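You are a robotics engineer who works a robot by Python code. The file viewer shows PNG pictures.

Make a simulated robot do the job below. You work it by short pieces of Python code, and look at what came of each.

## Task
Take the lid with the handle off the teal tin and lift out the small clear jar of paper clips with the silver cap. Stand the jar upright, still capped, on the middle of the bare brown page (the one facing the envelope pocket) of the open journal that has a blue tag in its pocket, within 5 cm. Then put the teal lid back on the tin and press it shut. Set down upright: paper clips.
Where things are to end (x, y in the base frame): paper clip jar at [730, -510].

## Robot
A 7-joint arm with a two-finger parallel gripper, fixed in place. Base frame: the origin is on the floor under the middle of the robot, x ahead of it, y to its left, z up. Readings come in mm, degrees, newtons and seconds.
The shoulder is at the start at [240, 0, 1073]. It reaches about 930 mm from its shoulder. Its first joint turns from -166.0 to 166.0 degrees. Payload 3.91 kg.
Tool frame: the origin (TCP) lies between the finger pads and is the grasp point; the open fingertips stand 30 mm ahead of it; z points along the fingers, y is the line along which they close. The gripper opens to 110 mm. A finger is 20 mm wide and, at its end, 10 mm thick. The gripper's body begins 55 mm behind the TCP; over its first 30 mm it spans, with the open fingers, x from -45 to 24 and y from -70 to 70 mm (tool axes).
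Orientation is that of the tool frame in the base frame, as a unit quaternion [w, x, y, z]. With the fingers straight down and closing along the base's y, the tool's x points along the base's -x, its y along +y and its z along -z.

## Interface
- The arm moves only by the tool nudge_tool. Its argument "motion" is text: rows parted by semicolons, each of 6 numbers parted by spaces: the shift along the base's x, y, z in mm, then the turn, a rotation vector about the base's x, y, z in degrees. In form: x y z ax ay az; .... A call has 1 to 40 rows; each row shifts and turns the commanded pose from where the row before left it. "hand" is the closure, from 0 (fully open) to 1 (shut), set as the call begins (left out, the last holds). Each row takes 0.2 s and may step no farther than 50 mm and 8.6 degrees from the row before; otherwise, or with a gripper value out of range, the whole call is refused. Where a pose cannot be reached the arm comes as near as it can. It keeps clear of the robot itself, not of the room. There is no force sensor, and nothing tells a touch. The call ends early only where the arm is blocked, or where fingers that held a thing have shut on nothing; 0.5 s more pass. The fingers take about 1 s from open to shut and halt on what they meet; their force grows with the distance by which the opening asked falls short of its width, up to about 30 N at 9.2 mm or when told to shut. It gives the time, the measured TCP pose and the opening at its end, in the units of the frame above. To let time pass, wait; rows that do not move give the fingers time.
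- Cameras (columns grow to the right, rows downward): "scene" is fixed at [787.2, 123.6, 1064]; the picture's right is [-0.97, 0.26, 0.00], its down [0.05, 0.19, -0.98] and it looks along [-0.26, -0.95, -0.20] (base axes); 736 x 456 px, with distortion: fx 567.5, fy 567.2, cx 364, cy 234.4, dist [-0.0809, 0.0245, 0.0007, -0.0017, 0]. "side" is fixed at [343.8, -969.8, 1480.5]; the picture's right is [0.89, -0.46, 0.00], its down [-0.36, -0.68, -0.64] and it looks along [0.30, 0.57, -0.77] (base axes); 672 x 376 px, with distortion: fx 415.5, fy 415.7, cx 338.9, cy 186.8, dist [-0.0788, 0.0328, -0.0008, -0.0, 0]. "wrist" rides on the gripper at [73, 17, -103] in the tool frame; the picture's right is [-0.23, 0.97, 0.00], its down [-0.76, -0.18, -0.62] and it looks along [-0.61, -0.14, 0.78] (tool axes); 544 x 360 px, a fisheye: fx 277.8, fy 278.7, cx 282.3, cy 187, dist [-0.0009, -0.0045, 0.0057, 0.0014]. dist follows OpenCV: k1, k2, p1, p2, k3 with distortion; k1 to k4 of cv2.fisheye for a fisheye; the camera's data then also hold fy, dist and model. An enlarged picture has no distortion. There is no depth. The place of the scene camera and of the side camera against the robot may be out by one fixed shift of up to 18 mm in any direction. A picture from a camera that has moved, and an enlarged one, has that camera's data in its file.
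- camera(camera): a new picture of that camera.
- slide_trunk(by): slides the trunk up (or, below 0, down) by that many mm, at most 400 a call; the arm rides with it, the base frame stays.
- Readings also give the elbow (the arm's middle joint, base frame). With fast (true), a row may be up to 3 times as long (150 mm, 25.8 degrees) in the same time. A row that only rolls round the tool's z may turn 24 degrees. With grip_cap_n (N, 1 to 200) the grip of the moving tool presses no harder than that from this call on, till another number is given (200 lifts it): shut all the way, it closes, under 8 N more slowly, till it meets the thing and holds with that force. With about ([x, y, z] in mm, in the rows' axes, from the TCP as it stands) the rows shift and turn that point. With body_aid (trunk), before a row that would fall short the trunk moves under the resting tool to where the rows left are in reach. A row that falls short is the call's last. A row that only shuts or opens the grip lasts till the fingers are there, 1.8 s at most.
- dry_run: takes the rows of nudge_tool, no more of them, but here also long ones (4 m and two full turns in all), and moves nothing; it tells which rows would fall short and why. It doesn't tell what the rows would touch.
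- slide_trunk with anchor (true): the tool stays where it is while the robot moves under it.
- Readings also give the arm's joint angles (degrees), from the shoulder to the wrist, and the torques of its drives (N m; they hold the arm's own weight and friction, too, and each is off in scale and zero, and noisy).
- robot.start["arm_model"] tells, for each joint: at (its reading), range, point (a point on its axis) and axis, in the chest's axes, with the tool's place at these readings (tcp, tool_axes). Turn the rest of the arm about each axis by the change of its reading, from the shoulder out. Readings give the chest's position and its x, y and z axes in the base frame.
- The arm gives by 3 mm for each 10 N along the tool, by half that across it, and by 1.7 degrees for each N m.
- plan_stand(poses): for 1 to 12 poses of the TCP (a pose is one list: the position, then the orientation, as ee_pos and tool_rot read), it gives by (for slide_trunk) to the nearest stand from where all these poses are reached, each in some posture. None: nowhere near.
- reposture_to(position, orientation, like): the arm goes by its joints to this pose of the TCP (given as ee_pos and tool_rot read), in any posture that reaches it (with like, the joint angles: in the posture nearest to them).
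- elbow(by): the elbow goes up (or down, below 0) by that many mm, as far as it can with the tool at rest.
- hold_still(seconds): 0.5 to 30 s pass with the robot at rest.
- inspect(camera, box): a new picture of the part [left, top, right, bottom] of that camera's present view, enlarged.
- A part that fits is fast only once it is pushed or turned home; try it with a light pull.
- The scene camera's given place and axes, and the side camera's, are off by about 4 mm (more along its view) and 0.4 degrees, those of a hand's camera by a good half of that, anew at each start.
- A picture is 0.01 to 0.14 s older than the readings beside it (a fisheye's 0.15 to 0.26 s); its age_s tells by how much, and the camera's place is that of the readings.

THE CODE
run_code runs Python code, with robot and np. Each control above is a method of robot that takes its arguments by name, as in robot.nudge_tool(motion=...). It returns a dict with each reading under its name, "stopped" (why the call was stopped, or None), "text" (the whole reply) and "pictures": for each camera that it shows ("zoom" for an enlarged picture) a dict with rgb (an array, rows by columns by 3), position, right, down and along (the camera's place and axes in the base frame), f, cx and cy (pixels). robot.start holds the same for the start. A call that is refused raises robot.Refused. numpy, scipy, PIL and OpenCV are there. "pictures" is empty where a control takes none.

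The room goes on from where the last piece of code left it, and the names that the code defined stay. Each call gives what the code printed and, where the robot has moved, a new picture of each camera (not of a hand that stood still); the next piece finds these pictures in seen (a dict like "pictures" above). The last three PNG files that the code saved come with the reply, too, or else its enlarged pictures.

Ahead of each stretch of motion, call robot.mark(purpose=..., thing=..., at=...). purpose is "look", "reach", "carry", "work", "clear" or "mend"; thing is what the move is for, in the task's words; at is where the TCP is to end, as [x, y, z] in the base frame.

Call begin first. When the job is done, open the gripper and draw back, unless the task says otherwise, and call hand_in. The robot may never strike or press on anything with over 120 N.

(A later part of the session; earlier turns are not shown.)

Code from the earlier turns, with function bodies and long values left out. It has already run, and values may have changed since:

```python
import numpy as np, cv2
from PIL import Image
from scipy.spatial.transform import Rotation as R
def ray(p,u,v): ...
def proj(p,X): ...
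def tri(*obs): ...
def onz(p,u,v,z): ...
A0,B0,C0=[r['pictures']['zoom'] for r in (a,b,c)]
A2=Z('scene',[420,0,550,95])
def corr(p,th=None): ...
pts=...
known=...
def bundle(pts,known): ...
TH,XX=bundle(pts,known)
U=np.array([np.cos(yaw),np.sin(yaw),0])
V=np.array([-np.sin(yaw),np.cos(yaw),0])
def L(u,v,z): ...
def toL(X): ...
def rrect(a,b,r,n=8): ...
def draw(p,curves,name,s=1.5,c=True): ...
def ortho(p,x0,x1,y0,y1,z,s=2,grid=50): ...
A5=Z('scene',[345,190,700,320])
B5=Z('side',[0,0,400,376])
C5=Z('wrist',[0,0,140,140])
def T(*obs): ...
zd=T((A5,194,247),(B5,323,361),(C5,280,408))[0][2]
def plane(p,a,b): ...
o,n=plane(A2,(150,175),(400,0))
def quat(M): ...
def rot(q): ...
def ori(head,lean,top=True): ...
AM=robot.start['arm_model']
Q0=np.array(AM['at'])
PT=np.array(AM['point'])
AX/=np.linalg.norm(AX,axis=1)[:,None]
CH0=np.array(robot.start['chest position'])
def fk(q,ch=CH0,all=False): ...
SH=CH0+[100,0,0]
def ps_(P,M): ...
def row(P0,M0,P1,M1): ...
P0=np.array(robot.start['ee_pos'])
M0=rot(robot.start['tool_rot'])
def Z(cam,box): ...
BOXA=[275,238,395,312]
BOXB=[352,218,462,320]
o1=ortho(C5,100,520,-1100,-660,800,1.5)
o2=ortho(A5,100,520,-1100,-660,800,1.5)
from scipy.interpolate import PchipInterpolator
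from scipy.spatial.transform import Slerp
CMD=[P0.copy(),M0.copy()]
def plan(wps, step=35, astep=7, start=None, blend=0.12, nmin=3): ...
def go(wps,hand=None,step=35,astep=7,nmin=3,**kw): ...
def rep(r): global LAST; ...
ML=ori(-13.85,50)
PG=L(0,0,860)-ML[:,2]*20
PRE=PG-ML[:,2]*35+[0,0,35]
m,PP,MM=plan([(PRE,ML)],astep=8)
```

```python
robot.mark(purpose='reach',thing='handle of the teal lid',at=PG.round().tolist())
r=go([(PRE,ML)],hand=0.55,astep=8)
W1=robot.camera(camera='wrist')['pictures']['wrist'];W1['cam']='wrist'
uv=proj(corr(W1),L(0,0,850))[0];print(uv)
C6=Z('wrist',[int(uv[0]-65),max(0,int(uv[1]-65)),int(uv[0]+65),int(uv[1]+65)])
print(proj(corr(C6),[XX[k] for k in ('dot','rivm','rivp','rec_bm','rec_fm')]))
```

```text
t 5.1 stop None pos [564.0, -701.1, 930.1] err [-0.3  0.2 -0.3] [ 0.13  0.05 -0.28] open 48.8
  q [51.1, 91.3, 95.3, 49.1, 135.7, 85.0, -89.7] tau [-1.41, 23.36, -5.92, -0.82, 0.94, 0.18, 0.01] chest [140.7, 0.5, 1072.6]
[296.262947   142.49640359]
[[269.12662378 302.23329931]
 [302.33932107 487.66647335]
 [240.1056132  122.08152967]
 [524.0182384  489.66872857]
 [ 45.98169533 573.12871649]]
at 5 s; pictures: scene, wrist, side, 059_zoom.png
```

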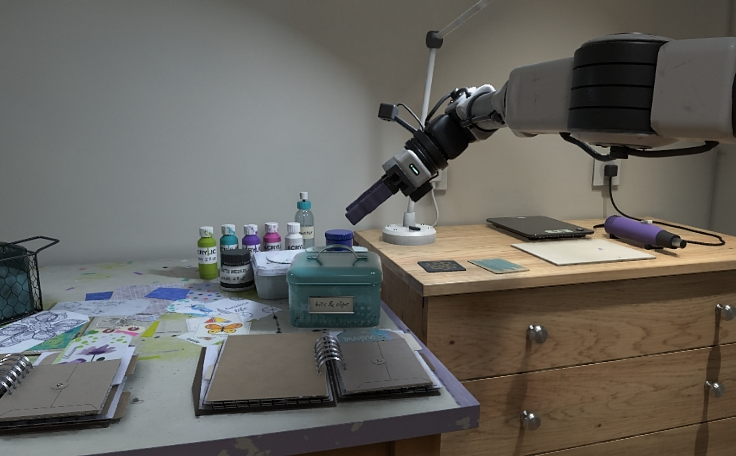

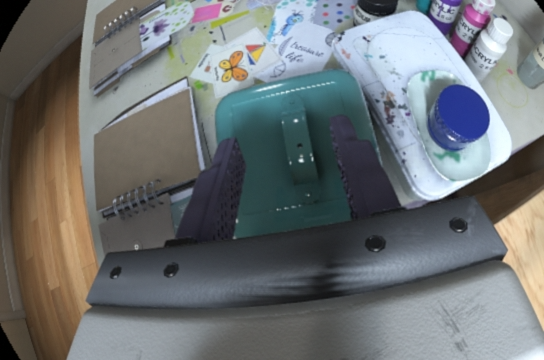

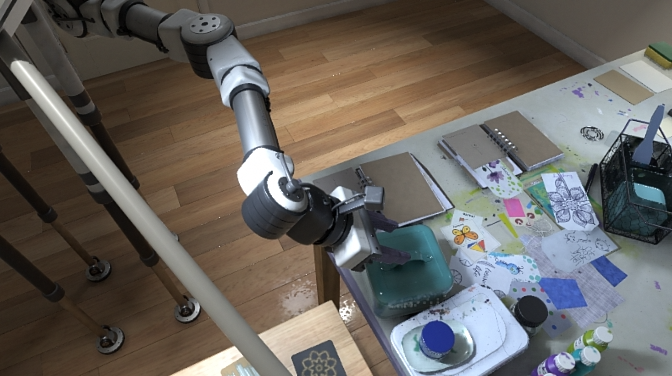

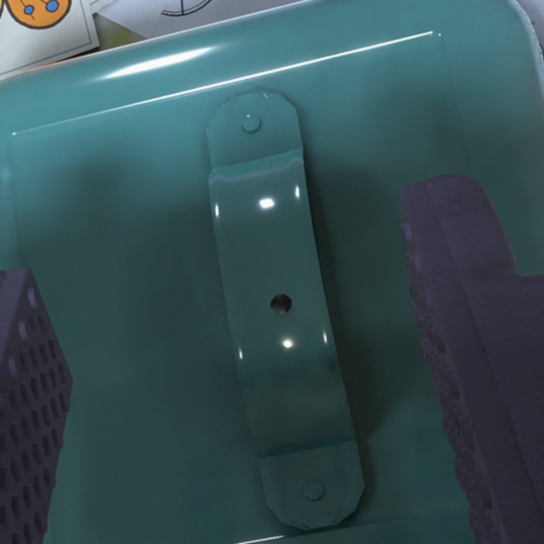

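```python
pts['dot'].append((C6,281,303.5));pts['rivm'].append((C6,315,490));pts['rivp'].append((C6,251.5,123))
TH,XX=bundle(pts,known)
for n,uv,z in [('foot+L',(212,166),845),('foot+R',(302,148),845),('foot-L',(259,458),845),('foot-R',(356,441),845),('rec+f',(10,133),843),('rec+b',(441,32),843),('topL',(220,268),862),('topR',(318,250),862)]:
    print(n,toL(onz(corr(C6),*uv,z)))
print([toL(XX[k]) for k in ('dot','rivm','rivp','rec_bm','rec_fm')])
A6=Z('scene',[290,170,450,270])
Pm=np.array(LAST['ee_pos']);Mm=rot(LAST['tool_rot']);o=LAST['opening']/2
def fingers(Pm,Mm,o): return [[Pm+Mm@[x,s*(o+t),z] for x,z in[(-10,-30),(-10,30),(10,30),(10,-30)]] for s in(-1,1) for t in (0,10)]
draw(A6,fingers(Pm,Mm,o),'a.png');draw(C6,fingers(Pm,Mm,o),'b.png')
```

```text
[-4.240e+00 -4.030e+00 -1.005e+01 -4.400e-01  2.700e-01  3.800e-01
 -9.000e-02 -2.100e-01 -4.000e-01 -5.600e-01  3.500e-01 -2.300e-01
 -1.000e-02 -1.500e-01 -1.500e-01 -1.070e+00  4.200e-01  9.600e-01
 -7.000e-02 -3.900e-01  4.000e-02] 15.420707185270027
dot [ 597.3 -711.9  862.5] [np.float64(0.16), np.float64(0.1), np.float64(0.17), np.float64(0.05)]
rivm [ 566.3 -703.3  845.3] [np.float64(0.07), np.float64(0.11), np.float64(0.09), np.float64(0.08)]
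rivp [ 642.6 -722.2  845. ] [np.float64(0.2), np.float64(0.17), np.float64(0.12), np.float64(0.01)]
button [ 604.1 -482.8  773.1] [np.float64(0.16), np.float64(0.03), np.float64(0.2)]
pg_front_out [ 803.2 -436.2  769.2] [np.float64(0.23), np.float64(0.71), np.float64(0.09)]
pg_front_in [ 678.9 -419.2  769.8] [np.float64(0.31), np.float64(0.33), np.float64(0.28)]
pg_back_out [ 774.8 -616.5  769.6] [np.float64(0.11), np.float64(0.26), np.float64(0.25)]
pg_back_in [ 650.4 -596.5  770.8] [np.float64(0.23), np.float64(0.8), np.float64(0.36)]
taghole [ 596.2 -581.9  770.3] [np.float64(0.07), np.float64(0.26), np.float64(0.15)]
tabcorner [ 519.  -384.   755.4] [np.float64(0.15), np.float64(0.73), np.float64(0.91)]
rec_bm [ 549.2 -741.1  843.1] [np.float64(0.39), np.float64(0.3), np.float64(0.18)]
rec_fm [ 571.9 -649.3  843.7] [np.float64(0.16), np.float64(0.29), np.float64(0.06)]
[np.float64(0.13), np.float64(0.32), np.float64(0.97), np.float64(1.33), np.float64(0.22), np.float64(0.18), np.float64(0.59), np.float64(0.09)]
foot+L [ 31.4   8.  845. ]
foot+R [ 30.8 -10.8 845. ]
foot-L [-31.5   8.2 845. ]
foot-R [-31.7 -10.9 845. ]
rec+f [ 51.   51.2 843. ]
rec+b [ 50.3 -43.  843. ]
topL [  2.    7.8 862. ]
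topR [  1.4 -10.7 862. ]
[array([ -7.5,  -2.4, 862.5]), array([-39.7,  -1.5, 845.3]), array([ 38.9,  -1.5, 845. ]), array([-47.2, -42.3, 843.1]), array([-47.2,  52.3, 843.7])]
at 5 s; pictures: a.png, b.png
```

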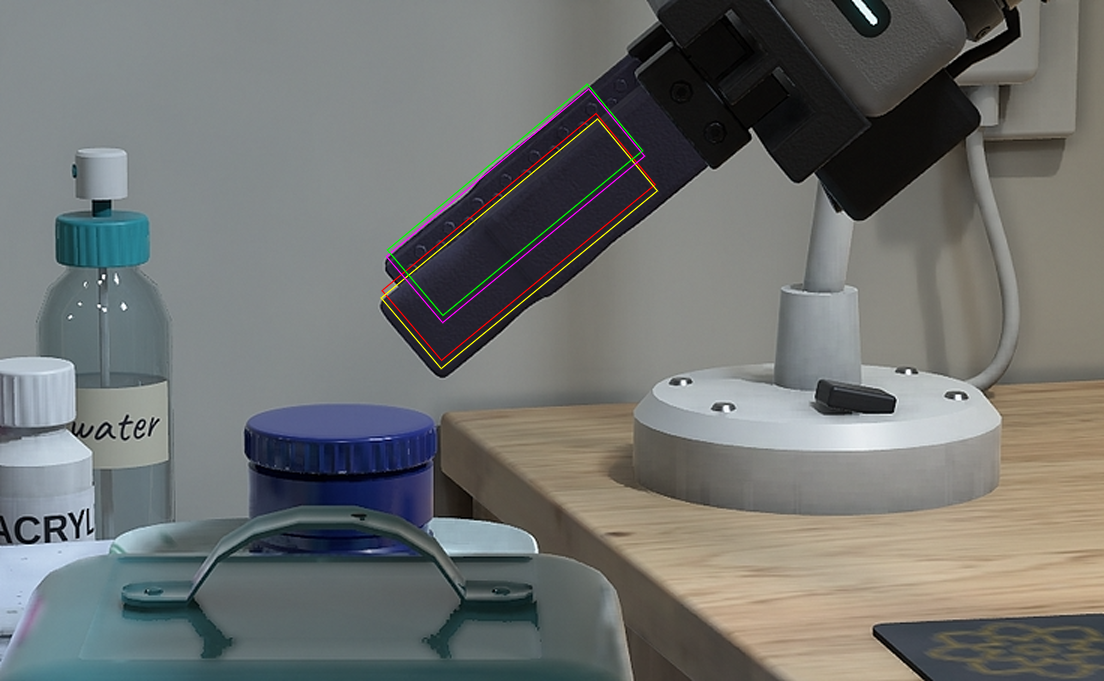

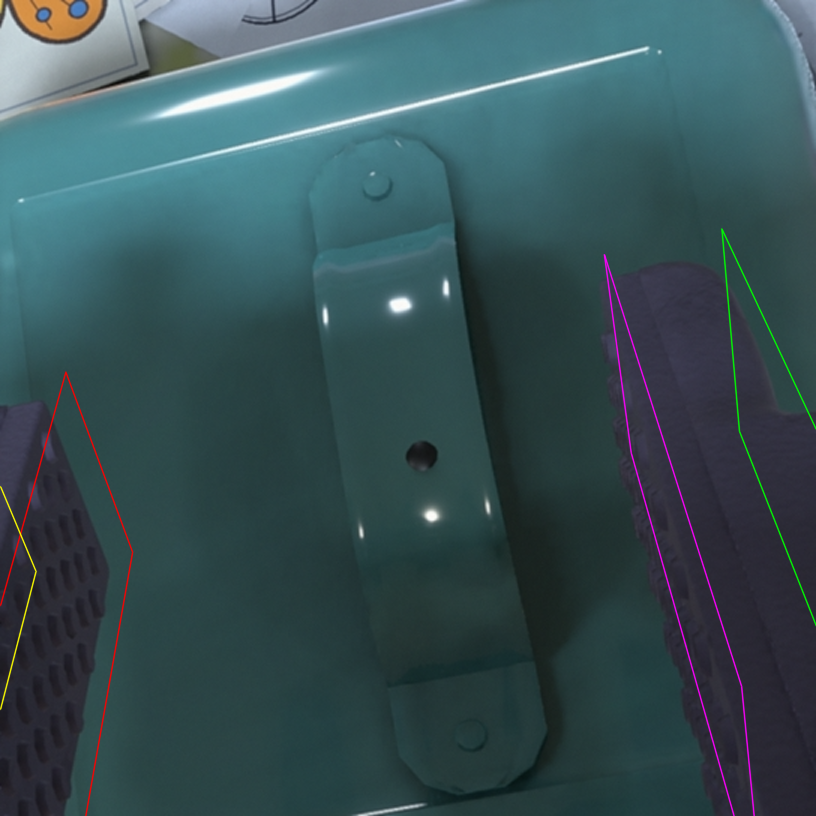

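```python
PG=L(1,-2.3,862)-ML[:,2]*20
robot.mark(purpose='reach',thing='handle of the teal lid',at=PG.round().tolist())
r=go([(PG,ML)],step=22)
A7=Z('scene',[290,225,390,287]);C7=Z('wrist',[220,70,370,220])
for k in('dot','rivm','rivp'):print(proj(corr(C7),XX[k]))
```

```text
t 6.6 stop None pos [590.5, -711.1, 874.9] err [-0.2 -0.9  0. ] [ 0.1  -0.2  -0.28] open 48.8
  q [54.7, 86.6, 96.9, 37.9, 137.2, 76.9, -87.9] tau [-1.57, 22.91, -4.0, -0.77, 1.01, 0.09, 0.07] chest [140.6, 0.5, 1072.7]
[[249.40437138 350.36192712]]
[[291.62510697 568.22010785]]
[[219.87481371 132.44391076]]
at 7 s; pictures: scene, wrist, side, 063_zoom.png, 064_zoom.png
```

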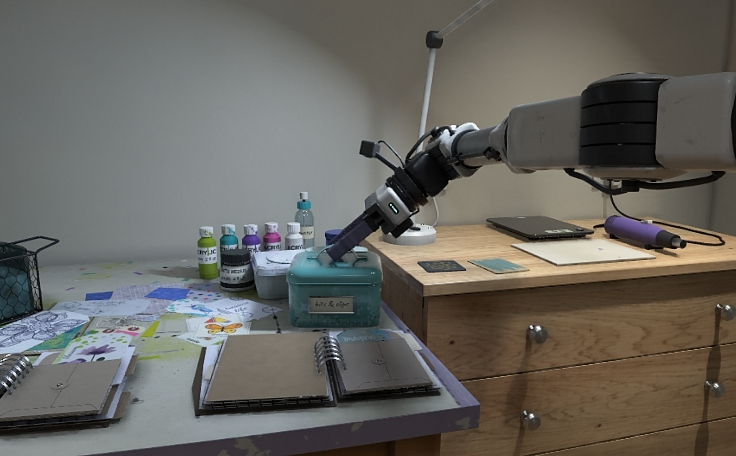

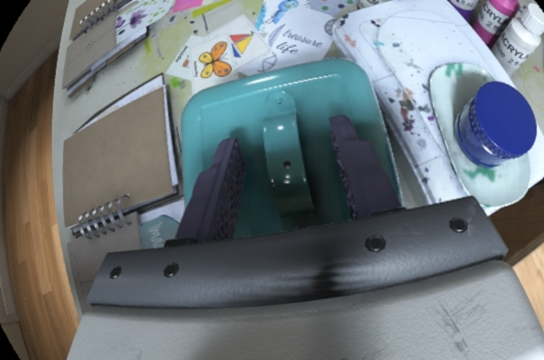

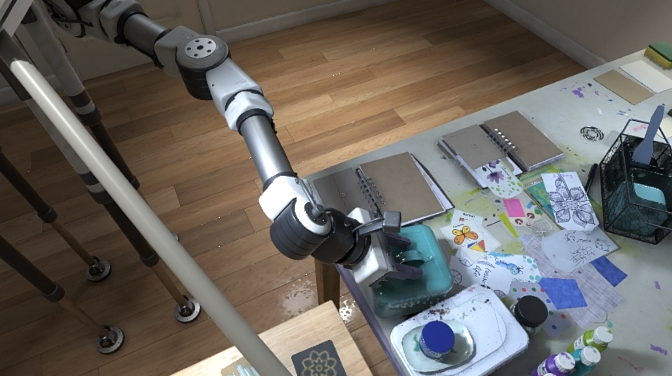

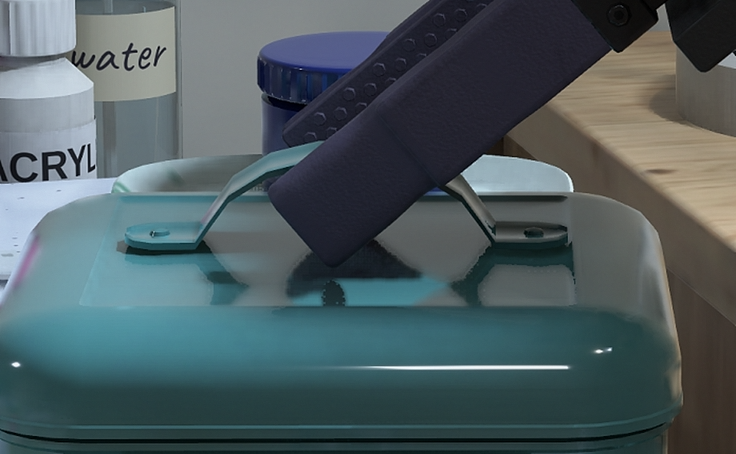

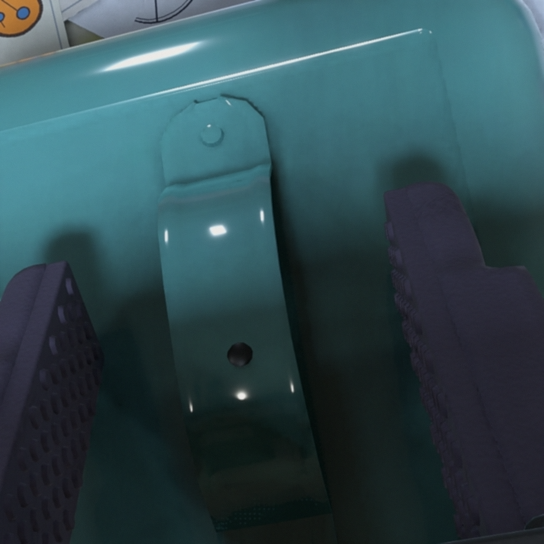

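```python
PG=PG+V*1.5+[0,0,0.3]
robot.mark(purpose='reach',thing='handle of the teal lid',at=PG.round().tolist())
r=go([(PG,ML)],hand=1.0,nmin=4)
GRASP=(np.array(r['ee_pos']),rot(r['tool_rot']));TAU_G=r['joint torques']
A8=Z('scene',BOXA);C8=Z('wrist',[220,70,370,220]);WG=robot.camera(camera='wrist')['pictures']['wrist'];WG['cam']='wrist'
```

```text
t 8.7 stop None pos [590.2, -708.3, 874.2] err [-0.9  0.4 -1. ] [ 0.16 -0.1  -0.39] open 17.6
  q [54.0, 86.6, 96.9, 39.2, 137.3, 77.3, -88.2] tau [-0.43, 25.55, -5.07, -1.51, 1.35, 0.05, 0.07] chest [140.7, 0.4, 1072.6]
at 9 s; pictures: scene, wrist, side, 067_zoom.png, 068_zoom.png
```

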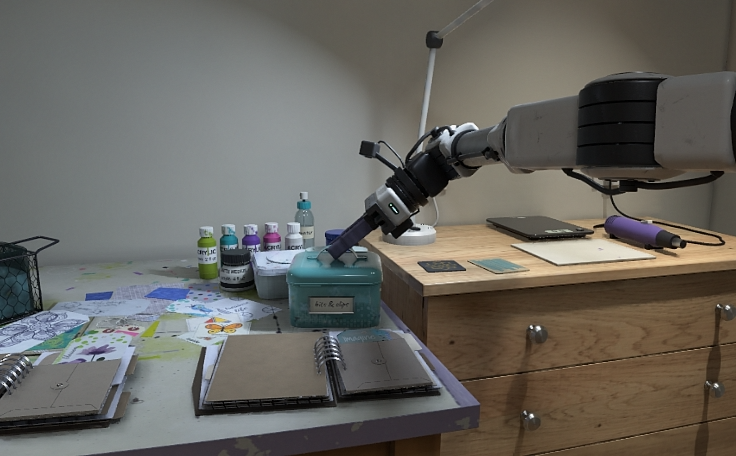

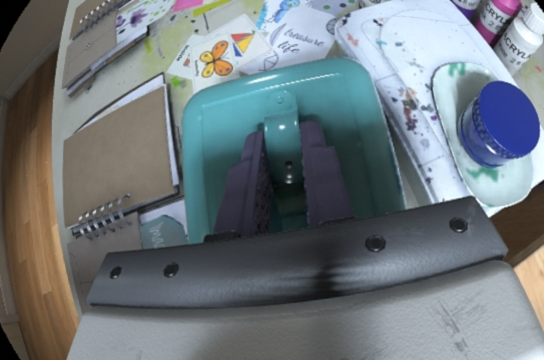

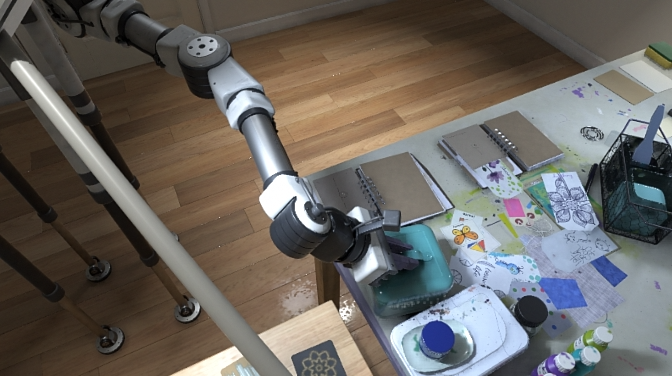

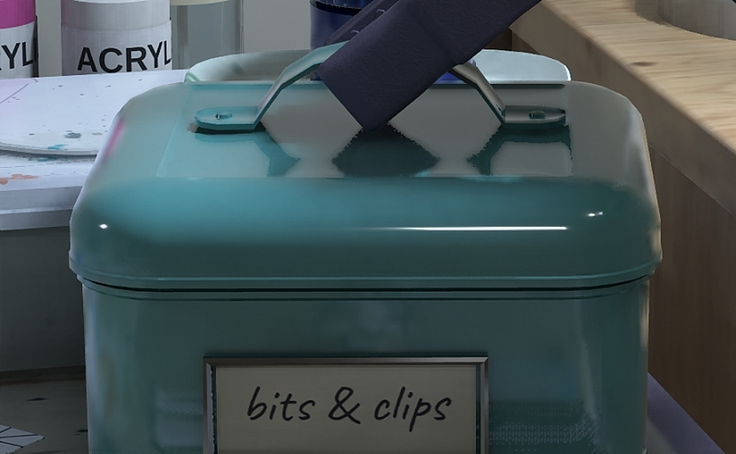

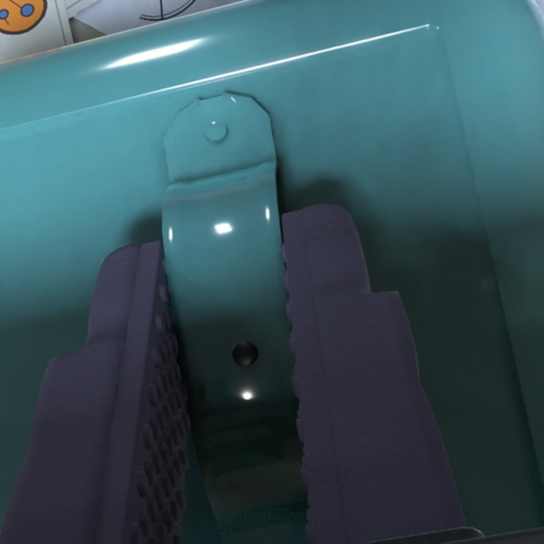

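```python
robot.mark(purpose='work',thing='teal lid: pull it off the tin',at=(PG+[0,0,28]).round().tolist())
r=go([(PG+[0,0,28],ML)],step=5)
A9=Z('scene',[260,215,410,345]);C9=Z('wrist',[220,70,370,220])
```

```text
t 10.5 stop None pos [588.9, -708.2, 903.0] err [-2.2  0.5 -0.2] [ 0.12 -0.1  -0.29] open 17.6
  q [53.2, 88.9, 96.1, 41.0, 136.3, 79.3, -87.1] tau [-1.51, 26.27, -4.73, -0.84, 1.48, 0.18, -0.02] chest [140.7, 0.3, 1072.6]
at 11 s; pictures: scene, wrist, side, 072_zoom.png, 073_zoom.png
```

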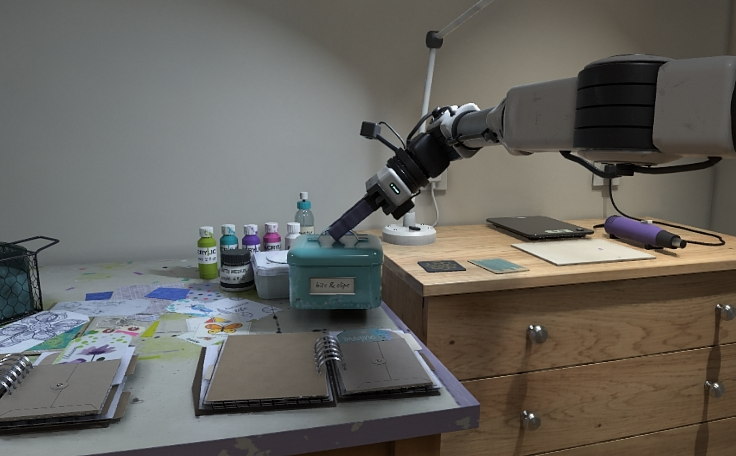

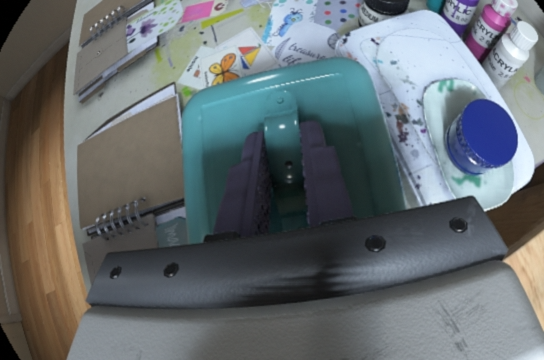

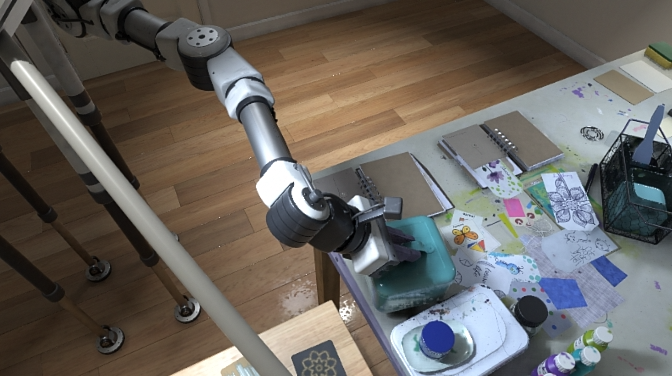

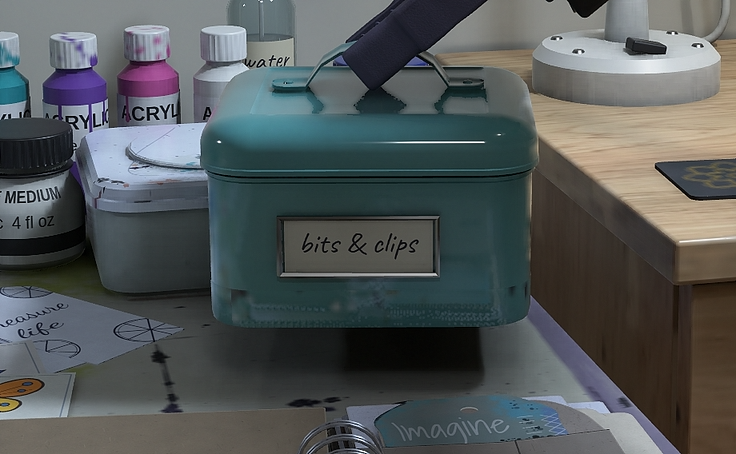

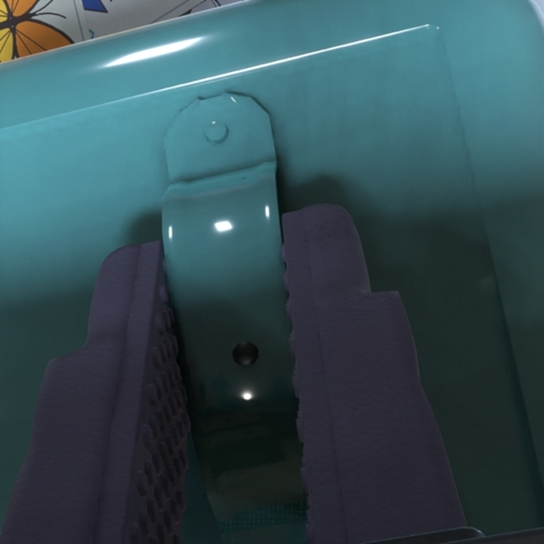

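```python
A10=Z('scene',[275,219,395,293])
Image.fromarray(np.vstack([A8['rgb'][200:400],A10['rgb'][200:400]])).resize((1472,800),Image.BICUBIC).save('a.png')
def jac(q,ch):
    P,M=fk(q,ch);J=[]
    for i in range(7):
        d=np.array(q,float);d[i]+=.01;P2,M2=fk(d,ch)
        J.append(np.r_[(P2-P)/1000,R.from_matrix(M2@np.linalg.inv(M)).as_rotvec()]/np.radians(.01))
    return np.array(J)
J=jac(LAST['joint angles'],CH0);print(J.round(3))
print(np.array(LAST['joint torques'])-[-1.57, 22.91, -4.0, -0.77, 1.01, 0.09, 0.07])
```

```text
[[-0.708 -0.349  0.    -0.    -0.    -1.   ]
 [ 0.102 -0.136  0.776 -0.801 -0.599 -0.   ]
 [ 0.123  0.095 -0.144  0.599 -0.801 -0.019]
 [-0.409 -0.149 -0.042  0.074  0.079 -0.994]
 [ 0.128 -0.022  0.154 -0.071 -0.994 -0.084]
 [ 0.044  0.2   -0.007  0.634 -0.11   0.765]
 [ 0.     0.     0.     0.743 -0.186 -0.643]]
[ 0.06  3.36 -0.73 -0.07  0.47  0.09 -0.09]
at 11 s; pictures: a.png
```

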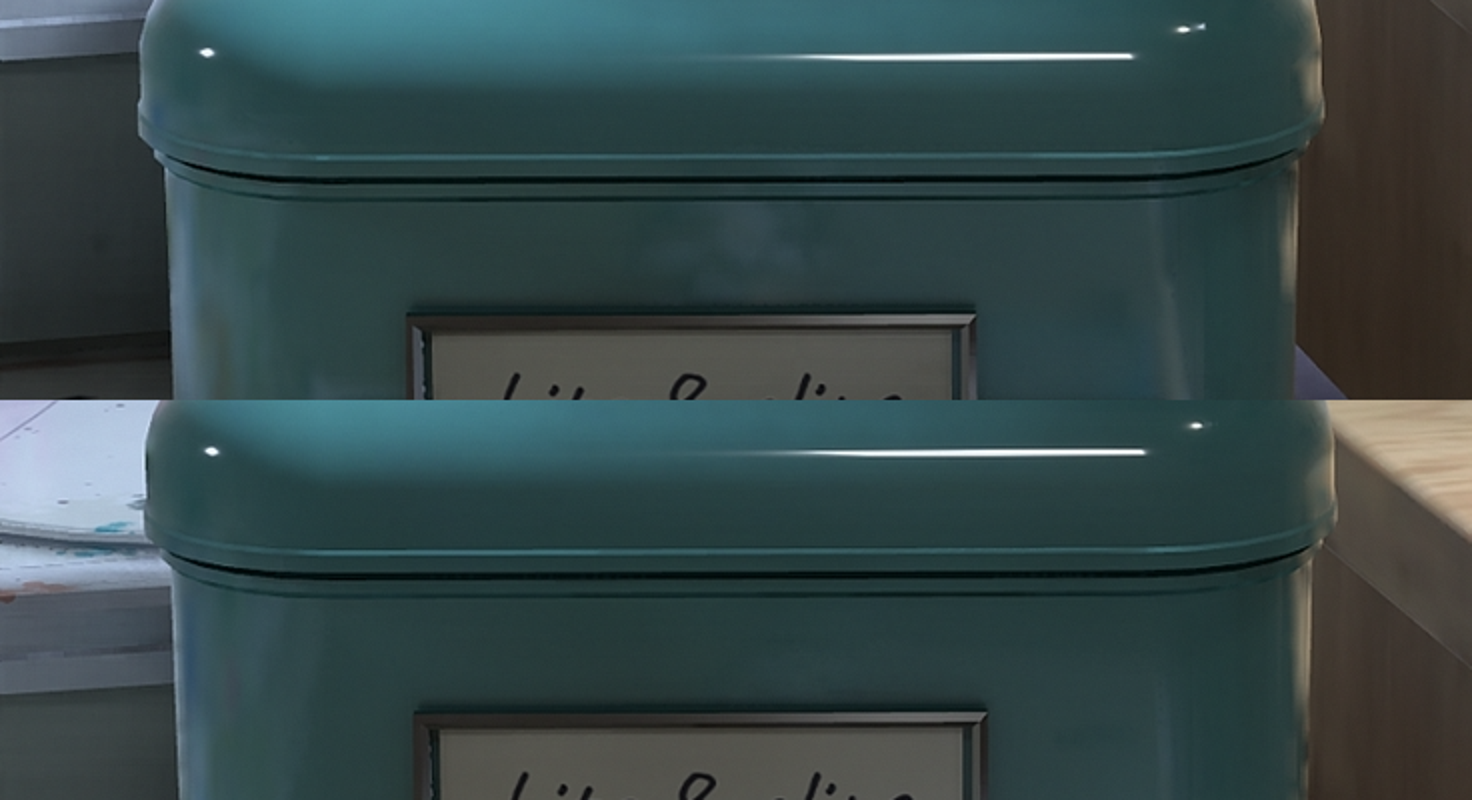

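```python
robot.mark(purpose='mend',thing='teal tin, which came up with its lid',at=(PG+[0,0,3]).round().tolist())
r=go([(PG+[0,0,3],ML)],step=8)
A11=Z('scene',BOXA)
r=robot.hold_still(seconds=2);rep(r)
A12=Z('scene',BOXA)
def prof(p,c0=330,c1=400): return p['rgb'][:,c0:c1].astype(float).mean((1,2))
def seam(p,c0=330,c1=400,lo=230,hi=420):
    y=prof(p,c0,c1);g=np.gradient(y);out=[]
    for i in range(lo,hi):
        if abs(g[i])>4 and abs(g[i])>=abs(g[i-1]) and abs(g[i])>abs(g[i+1]):
            a,b,c=abs(g[i-1:i+2]);out.append((round(float(i+.5*(a-c)/(a-2*b+c)),1),int(g[i])))
    return out
for p in (A8,A10,A11,A12):print(seam(p))
Image.fromarray(np.hstack([p['rgb'][200:400,280:460] for p in (A8,A10,A11,A12)])).resize((1440,400),Image.BICUBIC).save('a.png')
```

```text
t 12.0 stop None pos [589.6, -707.7, 879.4] err [-1.5  1.   1.2] [ 0.22 -0.11 -0.24] open 17.6
  q [53.7, 87.1, 96.8, 39.9, 137.1, 77.8, -88.2] tau [-1.09, 24.76, -4.65, -0.73, 1.47, -0.07, -0.03] chest [140.7, 0.3, 1072.6]
t 14.0 stop None pos [589.5, -707.6, 879.4] err [-1.6  1.1  1.2] [ 0.12 -0.1  -0.29] open 17.6
  q [53.7, 87.1, 96.8, 39.9, 137.1, 77.8, -88.2] tau [-1.1, 26.02, -4.44, -1.07, 1.47, 0.09, 0.08] chest [140.7, 0.3, 1072.6]
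[(276.8, 14), (279.0, -17), (287.8, -21), (291.0, 27), (297.6, -14), (300.0, 21), (351.8, -7), (355.1, -5), (357.2, 22), (362.0, -14), (364.3, 15), (367.0, 10), (387.0, -5), (415.8, -4), (418.8, 8)]
[(274.0, 20), (276.6, -16), (285.3, -20), (289.1, 20), (295.7, -9), (298.5, 10), (351.1, -6), (356.1, 20), (360.9, -16), (363.4, 15), (366.4, 9), (386.4, -4), (418.9, 8)]
[(254.6, 18), (257.2, -21), (265.8, -24), (269.5, 19), (275.8, -17), (278.2, 15), (330.2, -6), (335.6, 19), (340.3, -17), (343.0, 23), (345.7, 6), (365.3, -5), (378.2, -4), (397.4, 8)]
[(255.0, 26), (257.3, -26), (266.1, -27), (269.8, 19), (276.0, -15), (278.6, 11), (330.5, -6), (335.9, 22), (340.5, -17), (343.1, 21), (345.8, 6), (365.7, -5), (397.7, 8)]
at 14 s; pictures: scene, wrist, side, a.png
```

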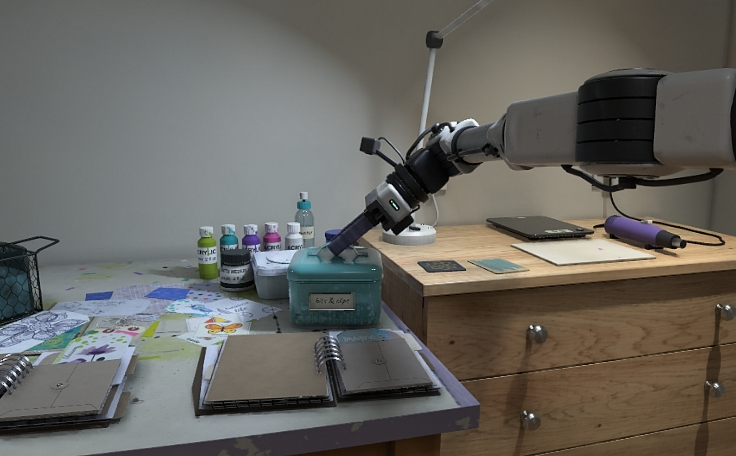

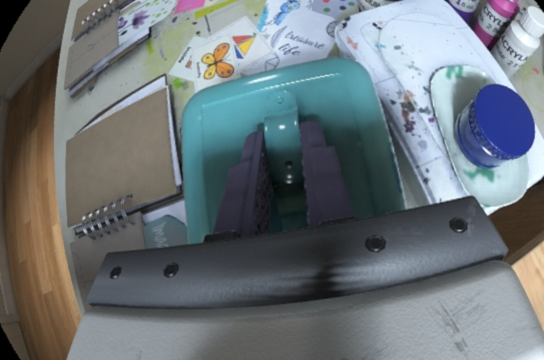

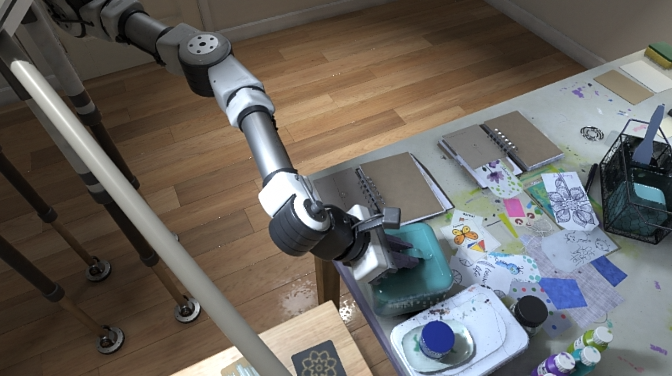

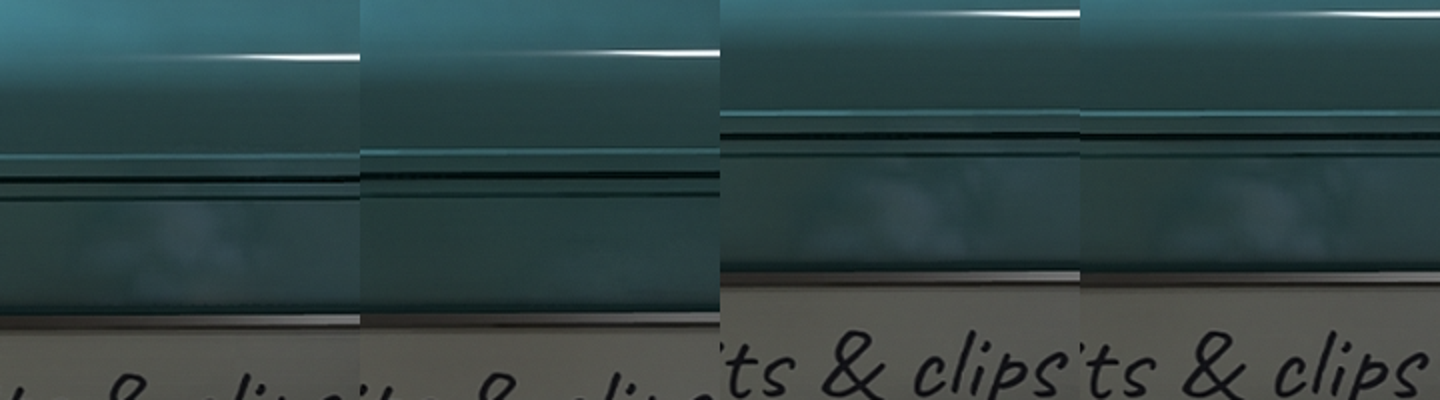

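```python
def rock(piv,axis,ang,d,base=None):
    Pb,Mb=base or (PG,ML)
    Rr=R.from_rotvec(np.array(axis)*np.radians(ang)).as_matrix()
    return (piv+Rr@(Pb-piv)+d,Rr@Mb)
K=np.array([0,0,1.])
E=L(2,69,755.5)
wp=[rock(E,U,-4,5*V-1*K),rock(E,U,-5.5,2*V-4*K),rock(E,U,-7,-6*V-5.5*K)]
m,_,_=plan(wp,step=3,astep=1);print(len(m.split(';')),robot.dry_run(motion=m)['text'])
robot.mark(purpose='work',thing='teal lid: rock it loose from the tin',at=wp[-1][0].round().tolist())
r=go(wp,step=3,astep=1)
A13=Z('scene',[260,215,410,345]);C13=Z('wrist',[220,70,370,220]);B13=Z('side',BOXB)
```

```text
10 every row is in reach
t 16.4 stop None pos [589.9, -699.7, 880.3] err [-3.4  0.2  3. ] [ 0.44 -0.26  0.04] open 17.7
  q [47.5, 87.0, 96.2, 50.5, 139.3, 77.1, -96.5] tau [-0.9, 22.0, -5.45, -0.12, 0.67, -0.47, -0.18] chest [140.4, 0.5, 1072.7]
at 16 s; pictures: scene, wrist, side, 083_zoom.png, 084_zoom.png, 085_zoom.png
```

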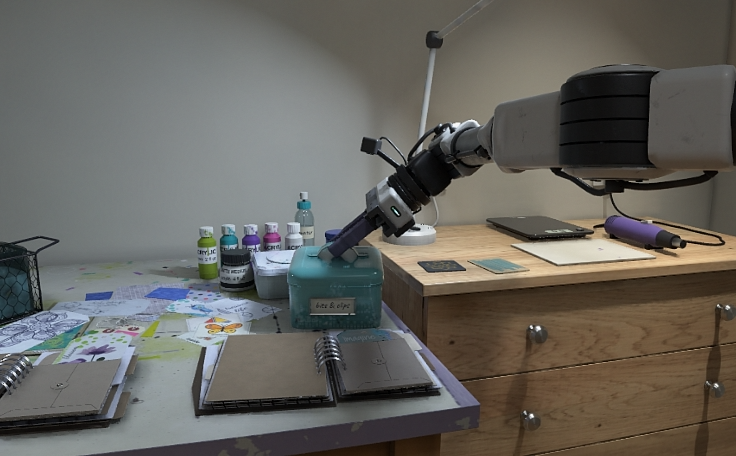

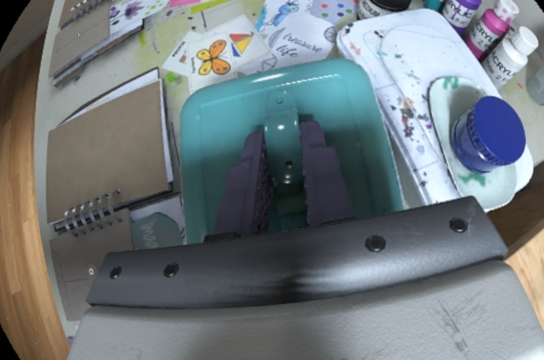

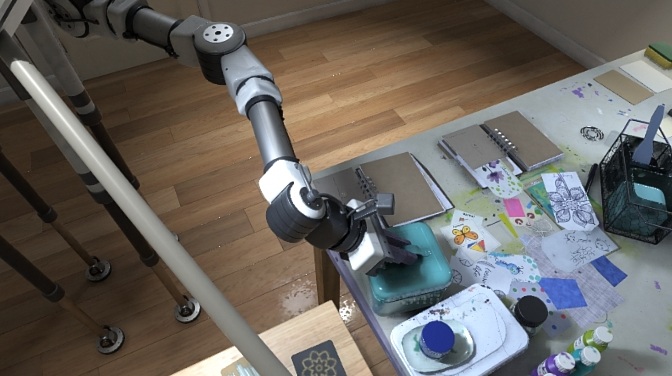

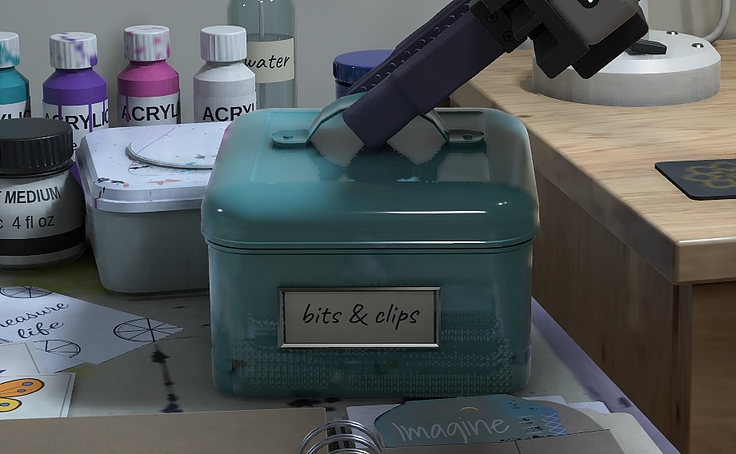

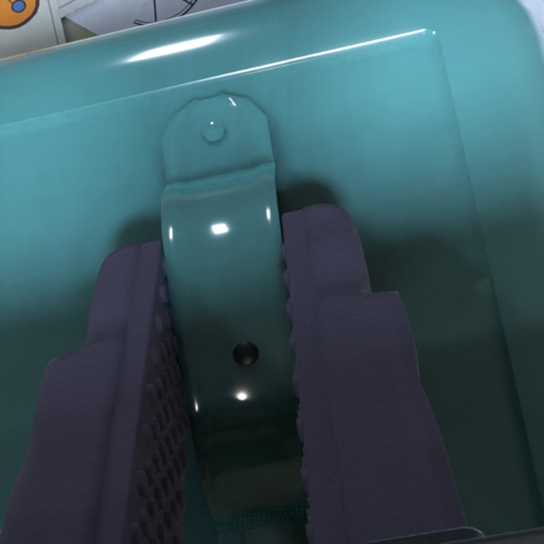

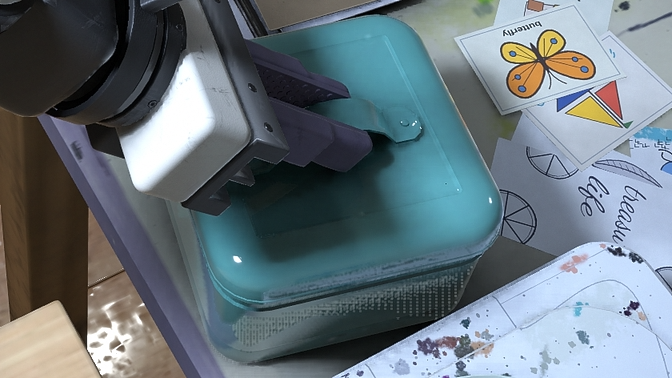

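```python
B14=Z('side',[365,275,460,325]);A14=Z('scene',[275,262,395,336]);C14=Z('wrist',[330,40,470,220])
print('front bottom edge now',toL(onz(corr(A13),370,398,755)),'orig',toL(onz(corr(A0),370,392,755)))
for uv in [(345,378),(450,322),(590,245)]: print('box',onz(corr(B13),*uv,808),toL(onz(corr(B13),*uv,808)))
print(T((A13,97,187),(B13,600,243)))
```

```text
front bottom edge now [1.00e-01 7.18e+01 7.55e+02] orig [3.00e-01 7.04e+01 7.55e+02]
box [ 563.6 -793.7  808. ] [-20.7 -89.9 808. ]
box [ 621.2 -793.8  808. ] [ 35.3 -76.2 808. ]
box [ 703.4 -793.1  808. ] [114.9 -55.8 808. ]
(array([ 715.1, -795.1,  808.7]), [6.4, 6.4])
at 16 s; pictures: 087_zoom.png, 088_zoom.png, 089_zoom.png
```

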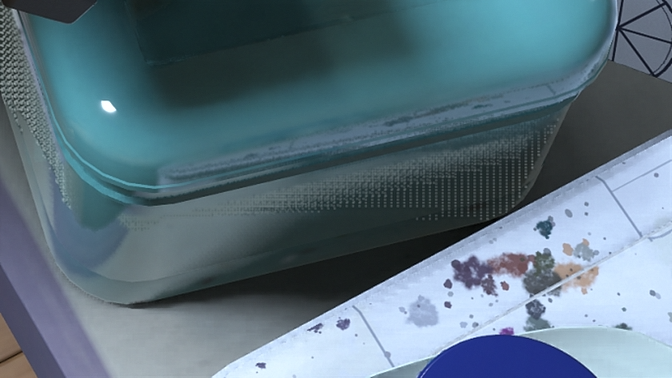

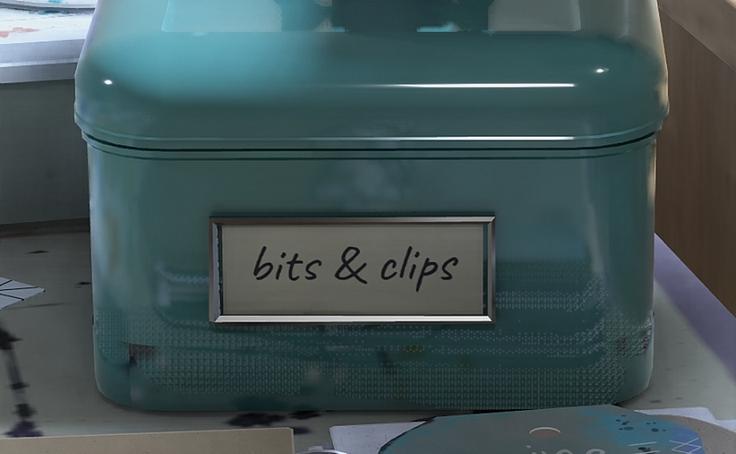

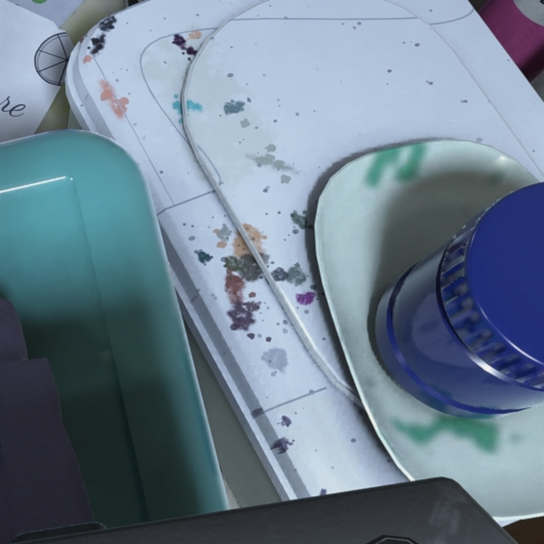

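```python
wp=[rock(E,U,-8.5,-8*V-10*K),rock(E,U,-10,-14*V-12*K)]
robot.mark(purpose='work',thing='teal lid: rock it loose from the tin',at=wp[-1][0].round().tolist())
r=go(wp,step=3,astep=1)
A13=Z('scene',[260,215,410,345]);C13=Z('wrist',[220,70,370,220]);B14=Z('side',[365,275,460,325])
```

```text
t 17.4 stop None pos [591.9, -699.5, 878.1] err [-1.1  1.6  4.6] [ 0.9  -0.68 -0.1 ] open 17.9
  q [46.1, 86.7, 96.1, 52.8, 140.3, 76.2, -99.1] tau [-1.14, 18.14, -4.8, -1.04, 0.11, -0.47, -0.29] chest [139.2, -0.1, 1072.9]
at 17 s; pictures: scene, wrist, side, 091_zoom.png, 092_zoom.png, 093_zoom.png
```

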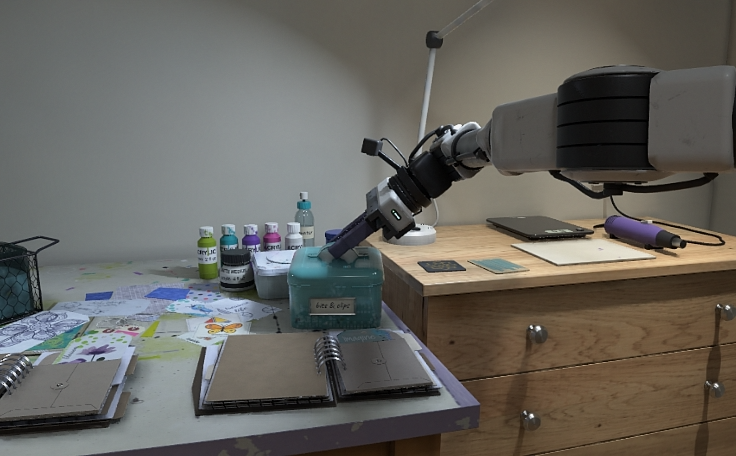

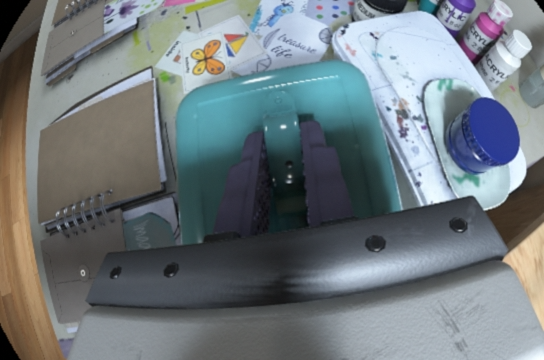

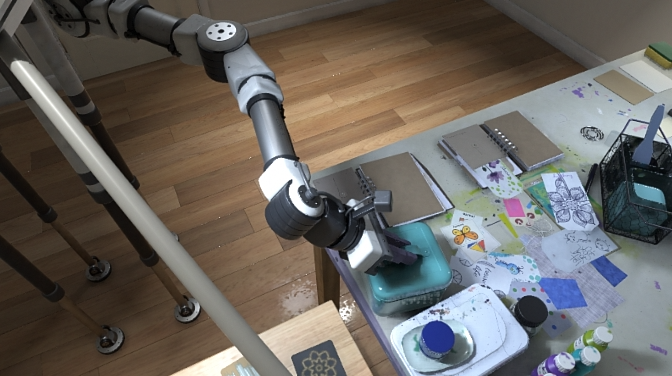

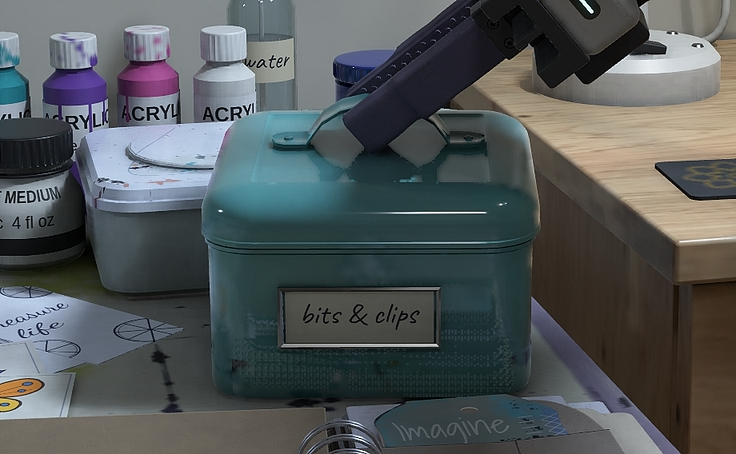

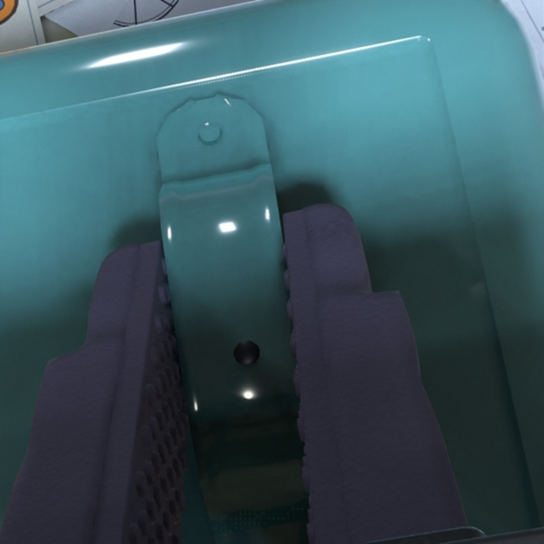

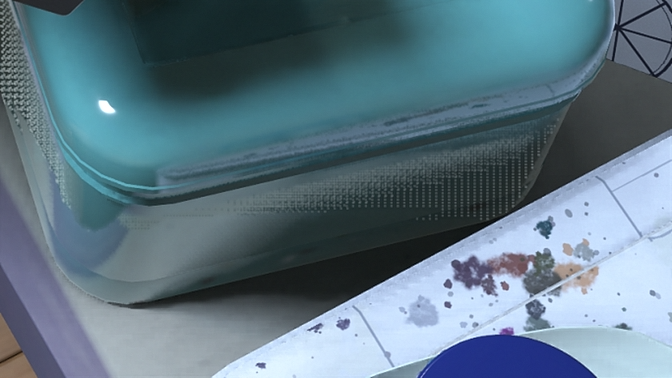

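```python
A15=Z('scene',[305,240,375,283])
def wz(p):  # camera data in the tool frame
    q=corr(p);Pm,Mm=p['pose']
    q['position']=Mm.T@(q['position']-Pm)
    for k in('right','down','along'):q[k]=Mm.T@q[k]
    return q
for i in range(3):
    print(robot.camera(camera='wrist').get('joint torques'))
C15=Z('wrist',[170,40,410,250])
```

```text
None
None
None
at 17 s; pictures: 095_zoom.png, 099_zoom.png
```

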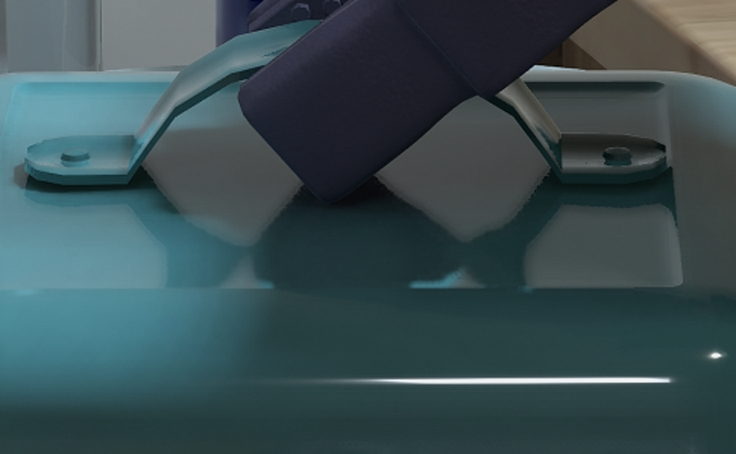

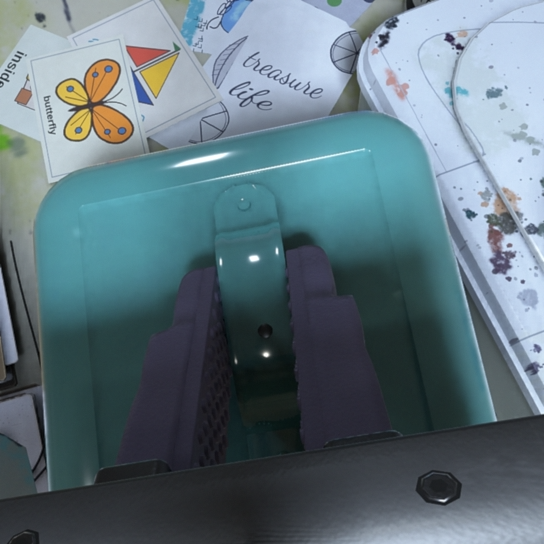

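```python
G=CMD[0]+CMD[1][:,2]*20
wp=[rock(G,U,-2,-10*V+0.5*K,base=tuple(CMD))]
robot.mark(purpose='work',thing='teal lid: rock it loose from the tin',at=wp[-1][0].round().tolist())
r=go(wp,step=3,astep=1)
A13=Z('scene',[260,215,410,345]);C13=Z('wrist',[220,70,370,220]);B14=Z('side',[365,275,460,325])
```

```text
t 18.9 stop None pos [589.7, -707.3, 880.3] err [-1.   3.1  6.4] [ 1.3  -0.73  0.3 ] open 17.8
  q [47.5, 86.5, 95.6, 50.4, 140.7, 74.8, -99.8] tau [0.31, 17.57, -5.25, 0.09, -0.27, -1.27, -0.51] chest [139.2, -0.0, 1072.8]
at 19 s; pictures: scene, wrist, side, 101_zoom.png, 102_zoom.png, 103_zoom.png
```

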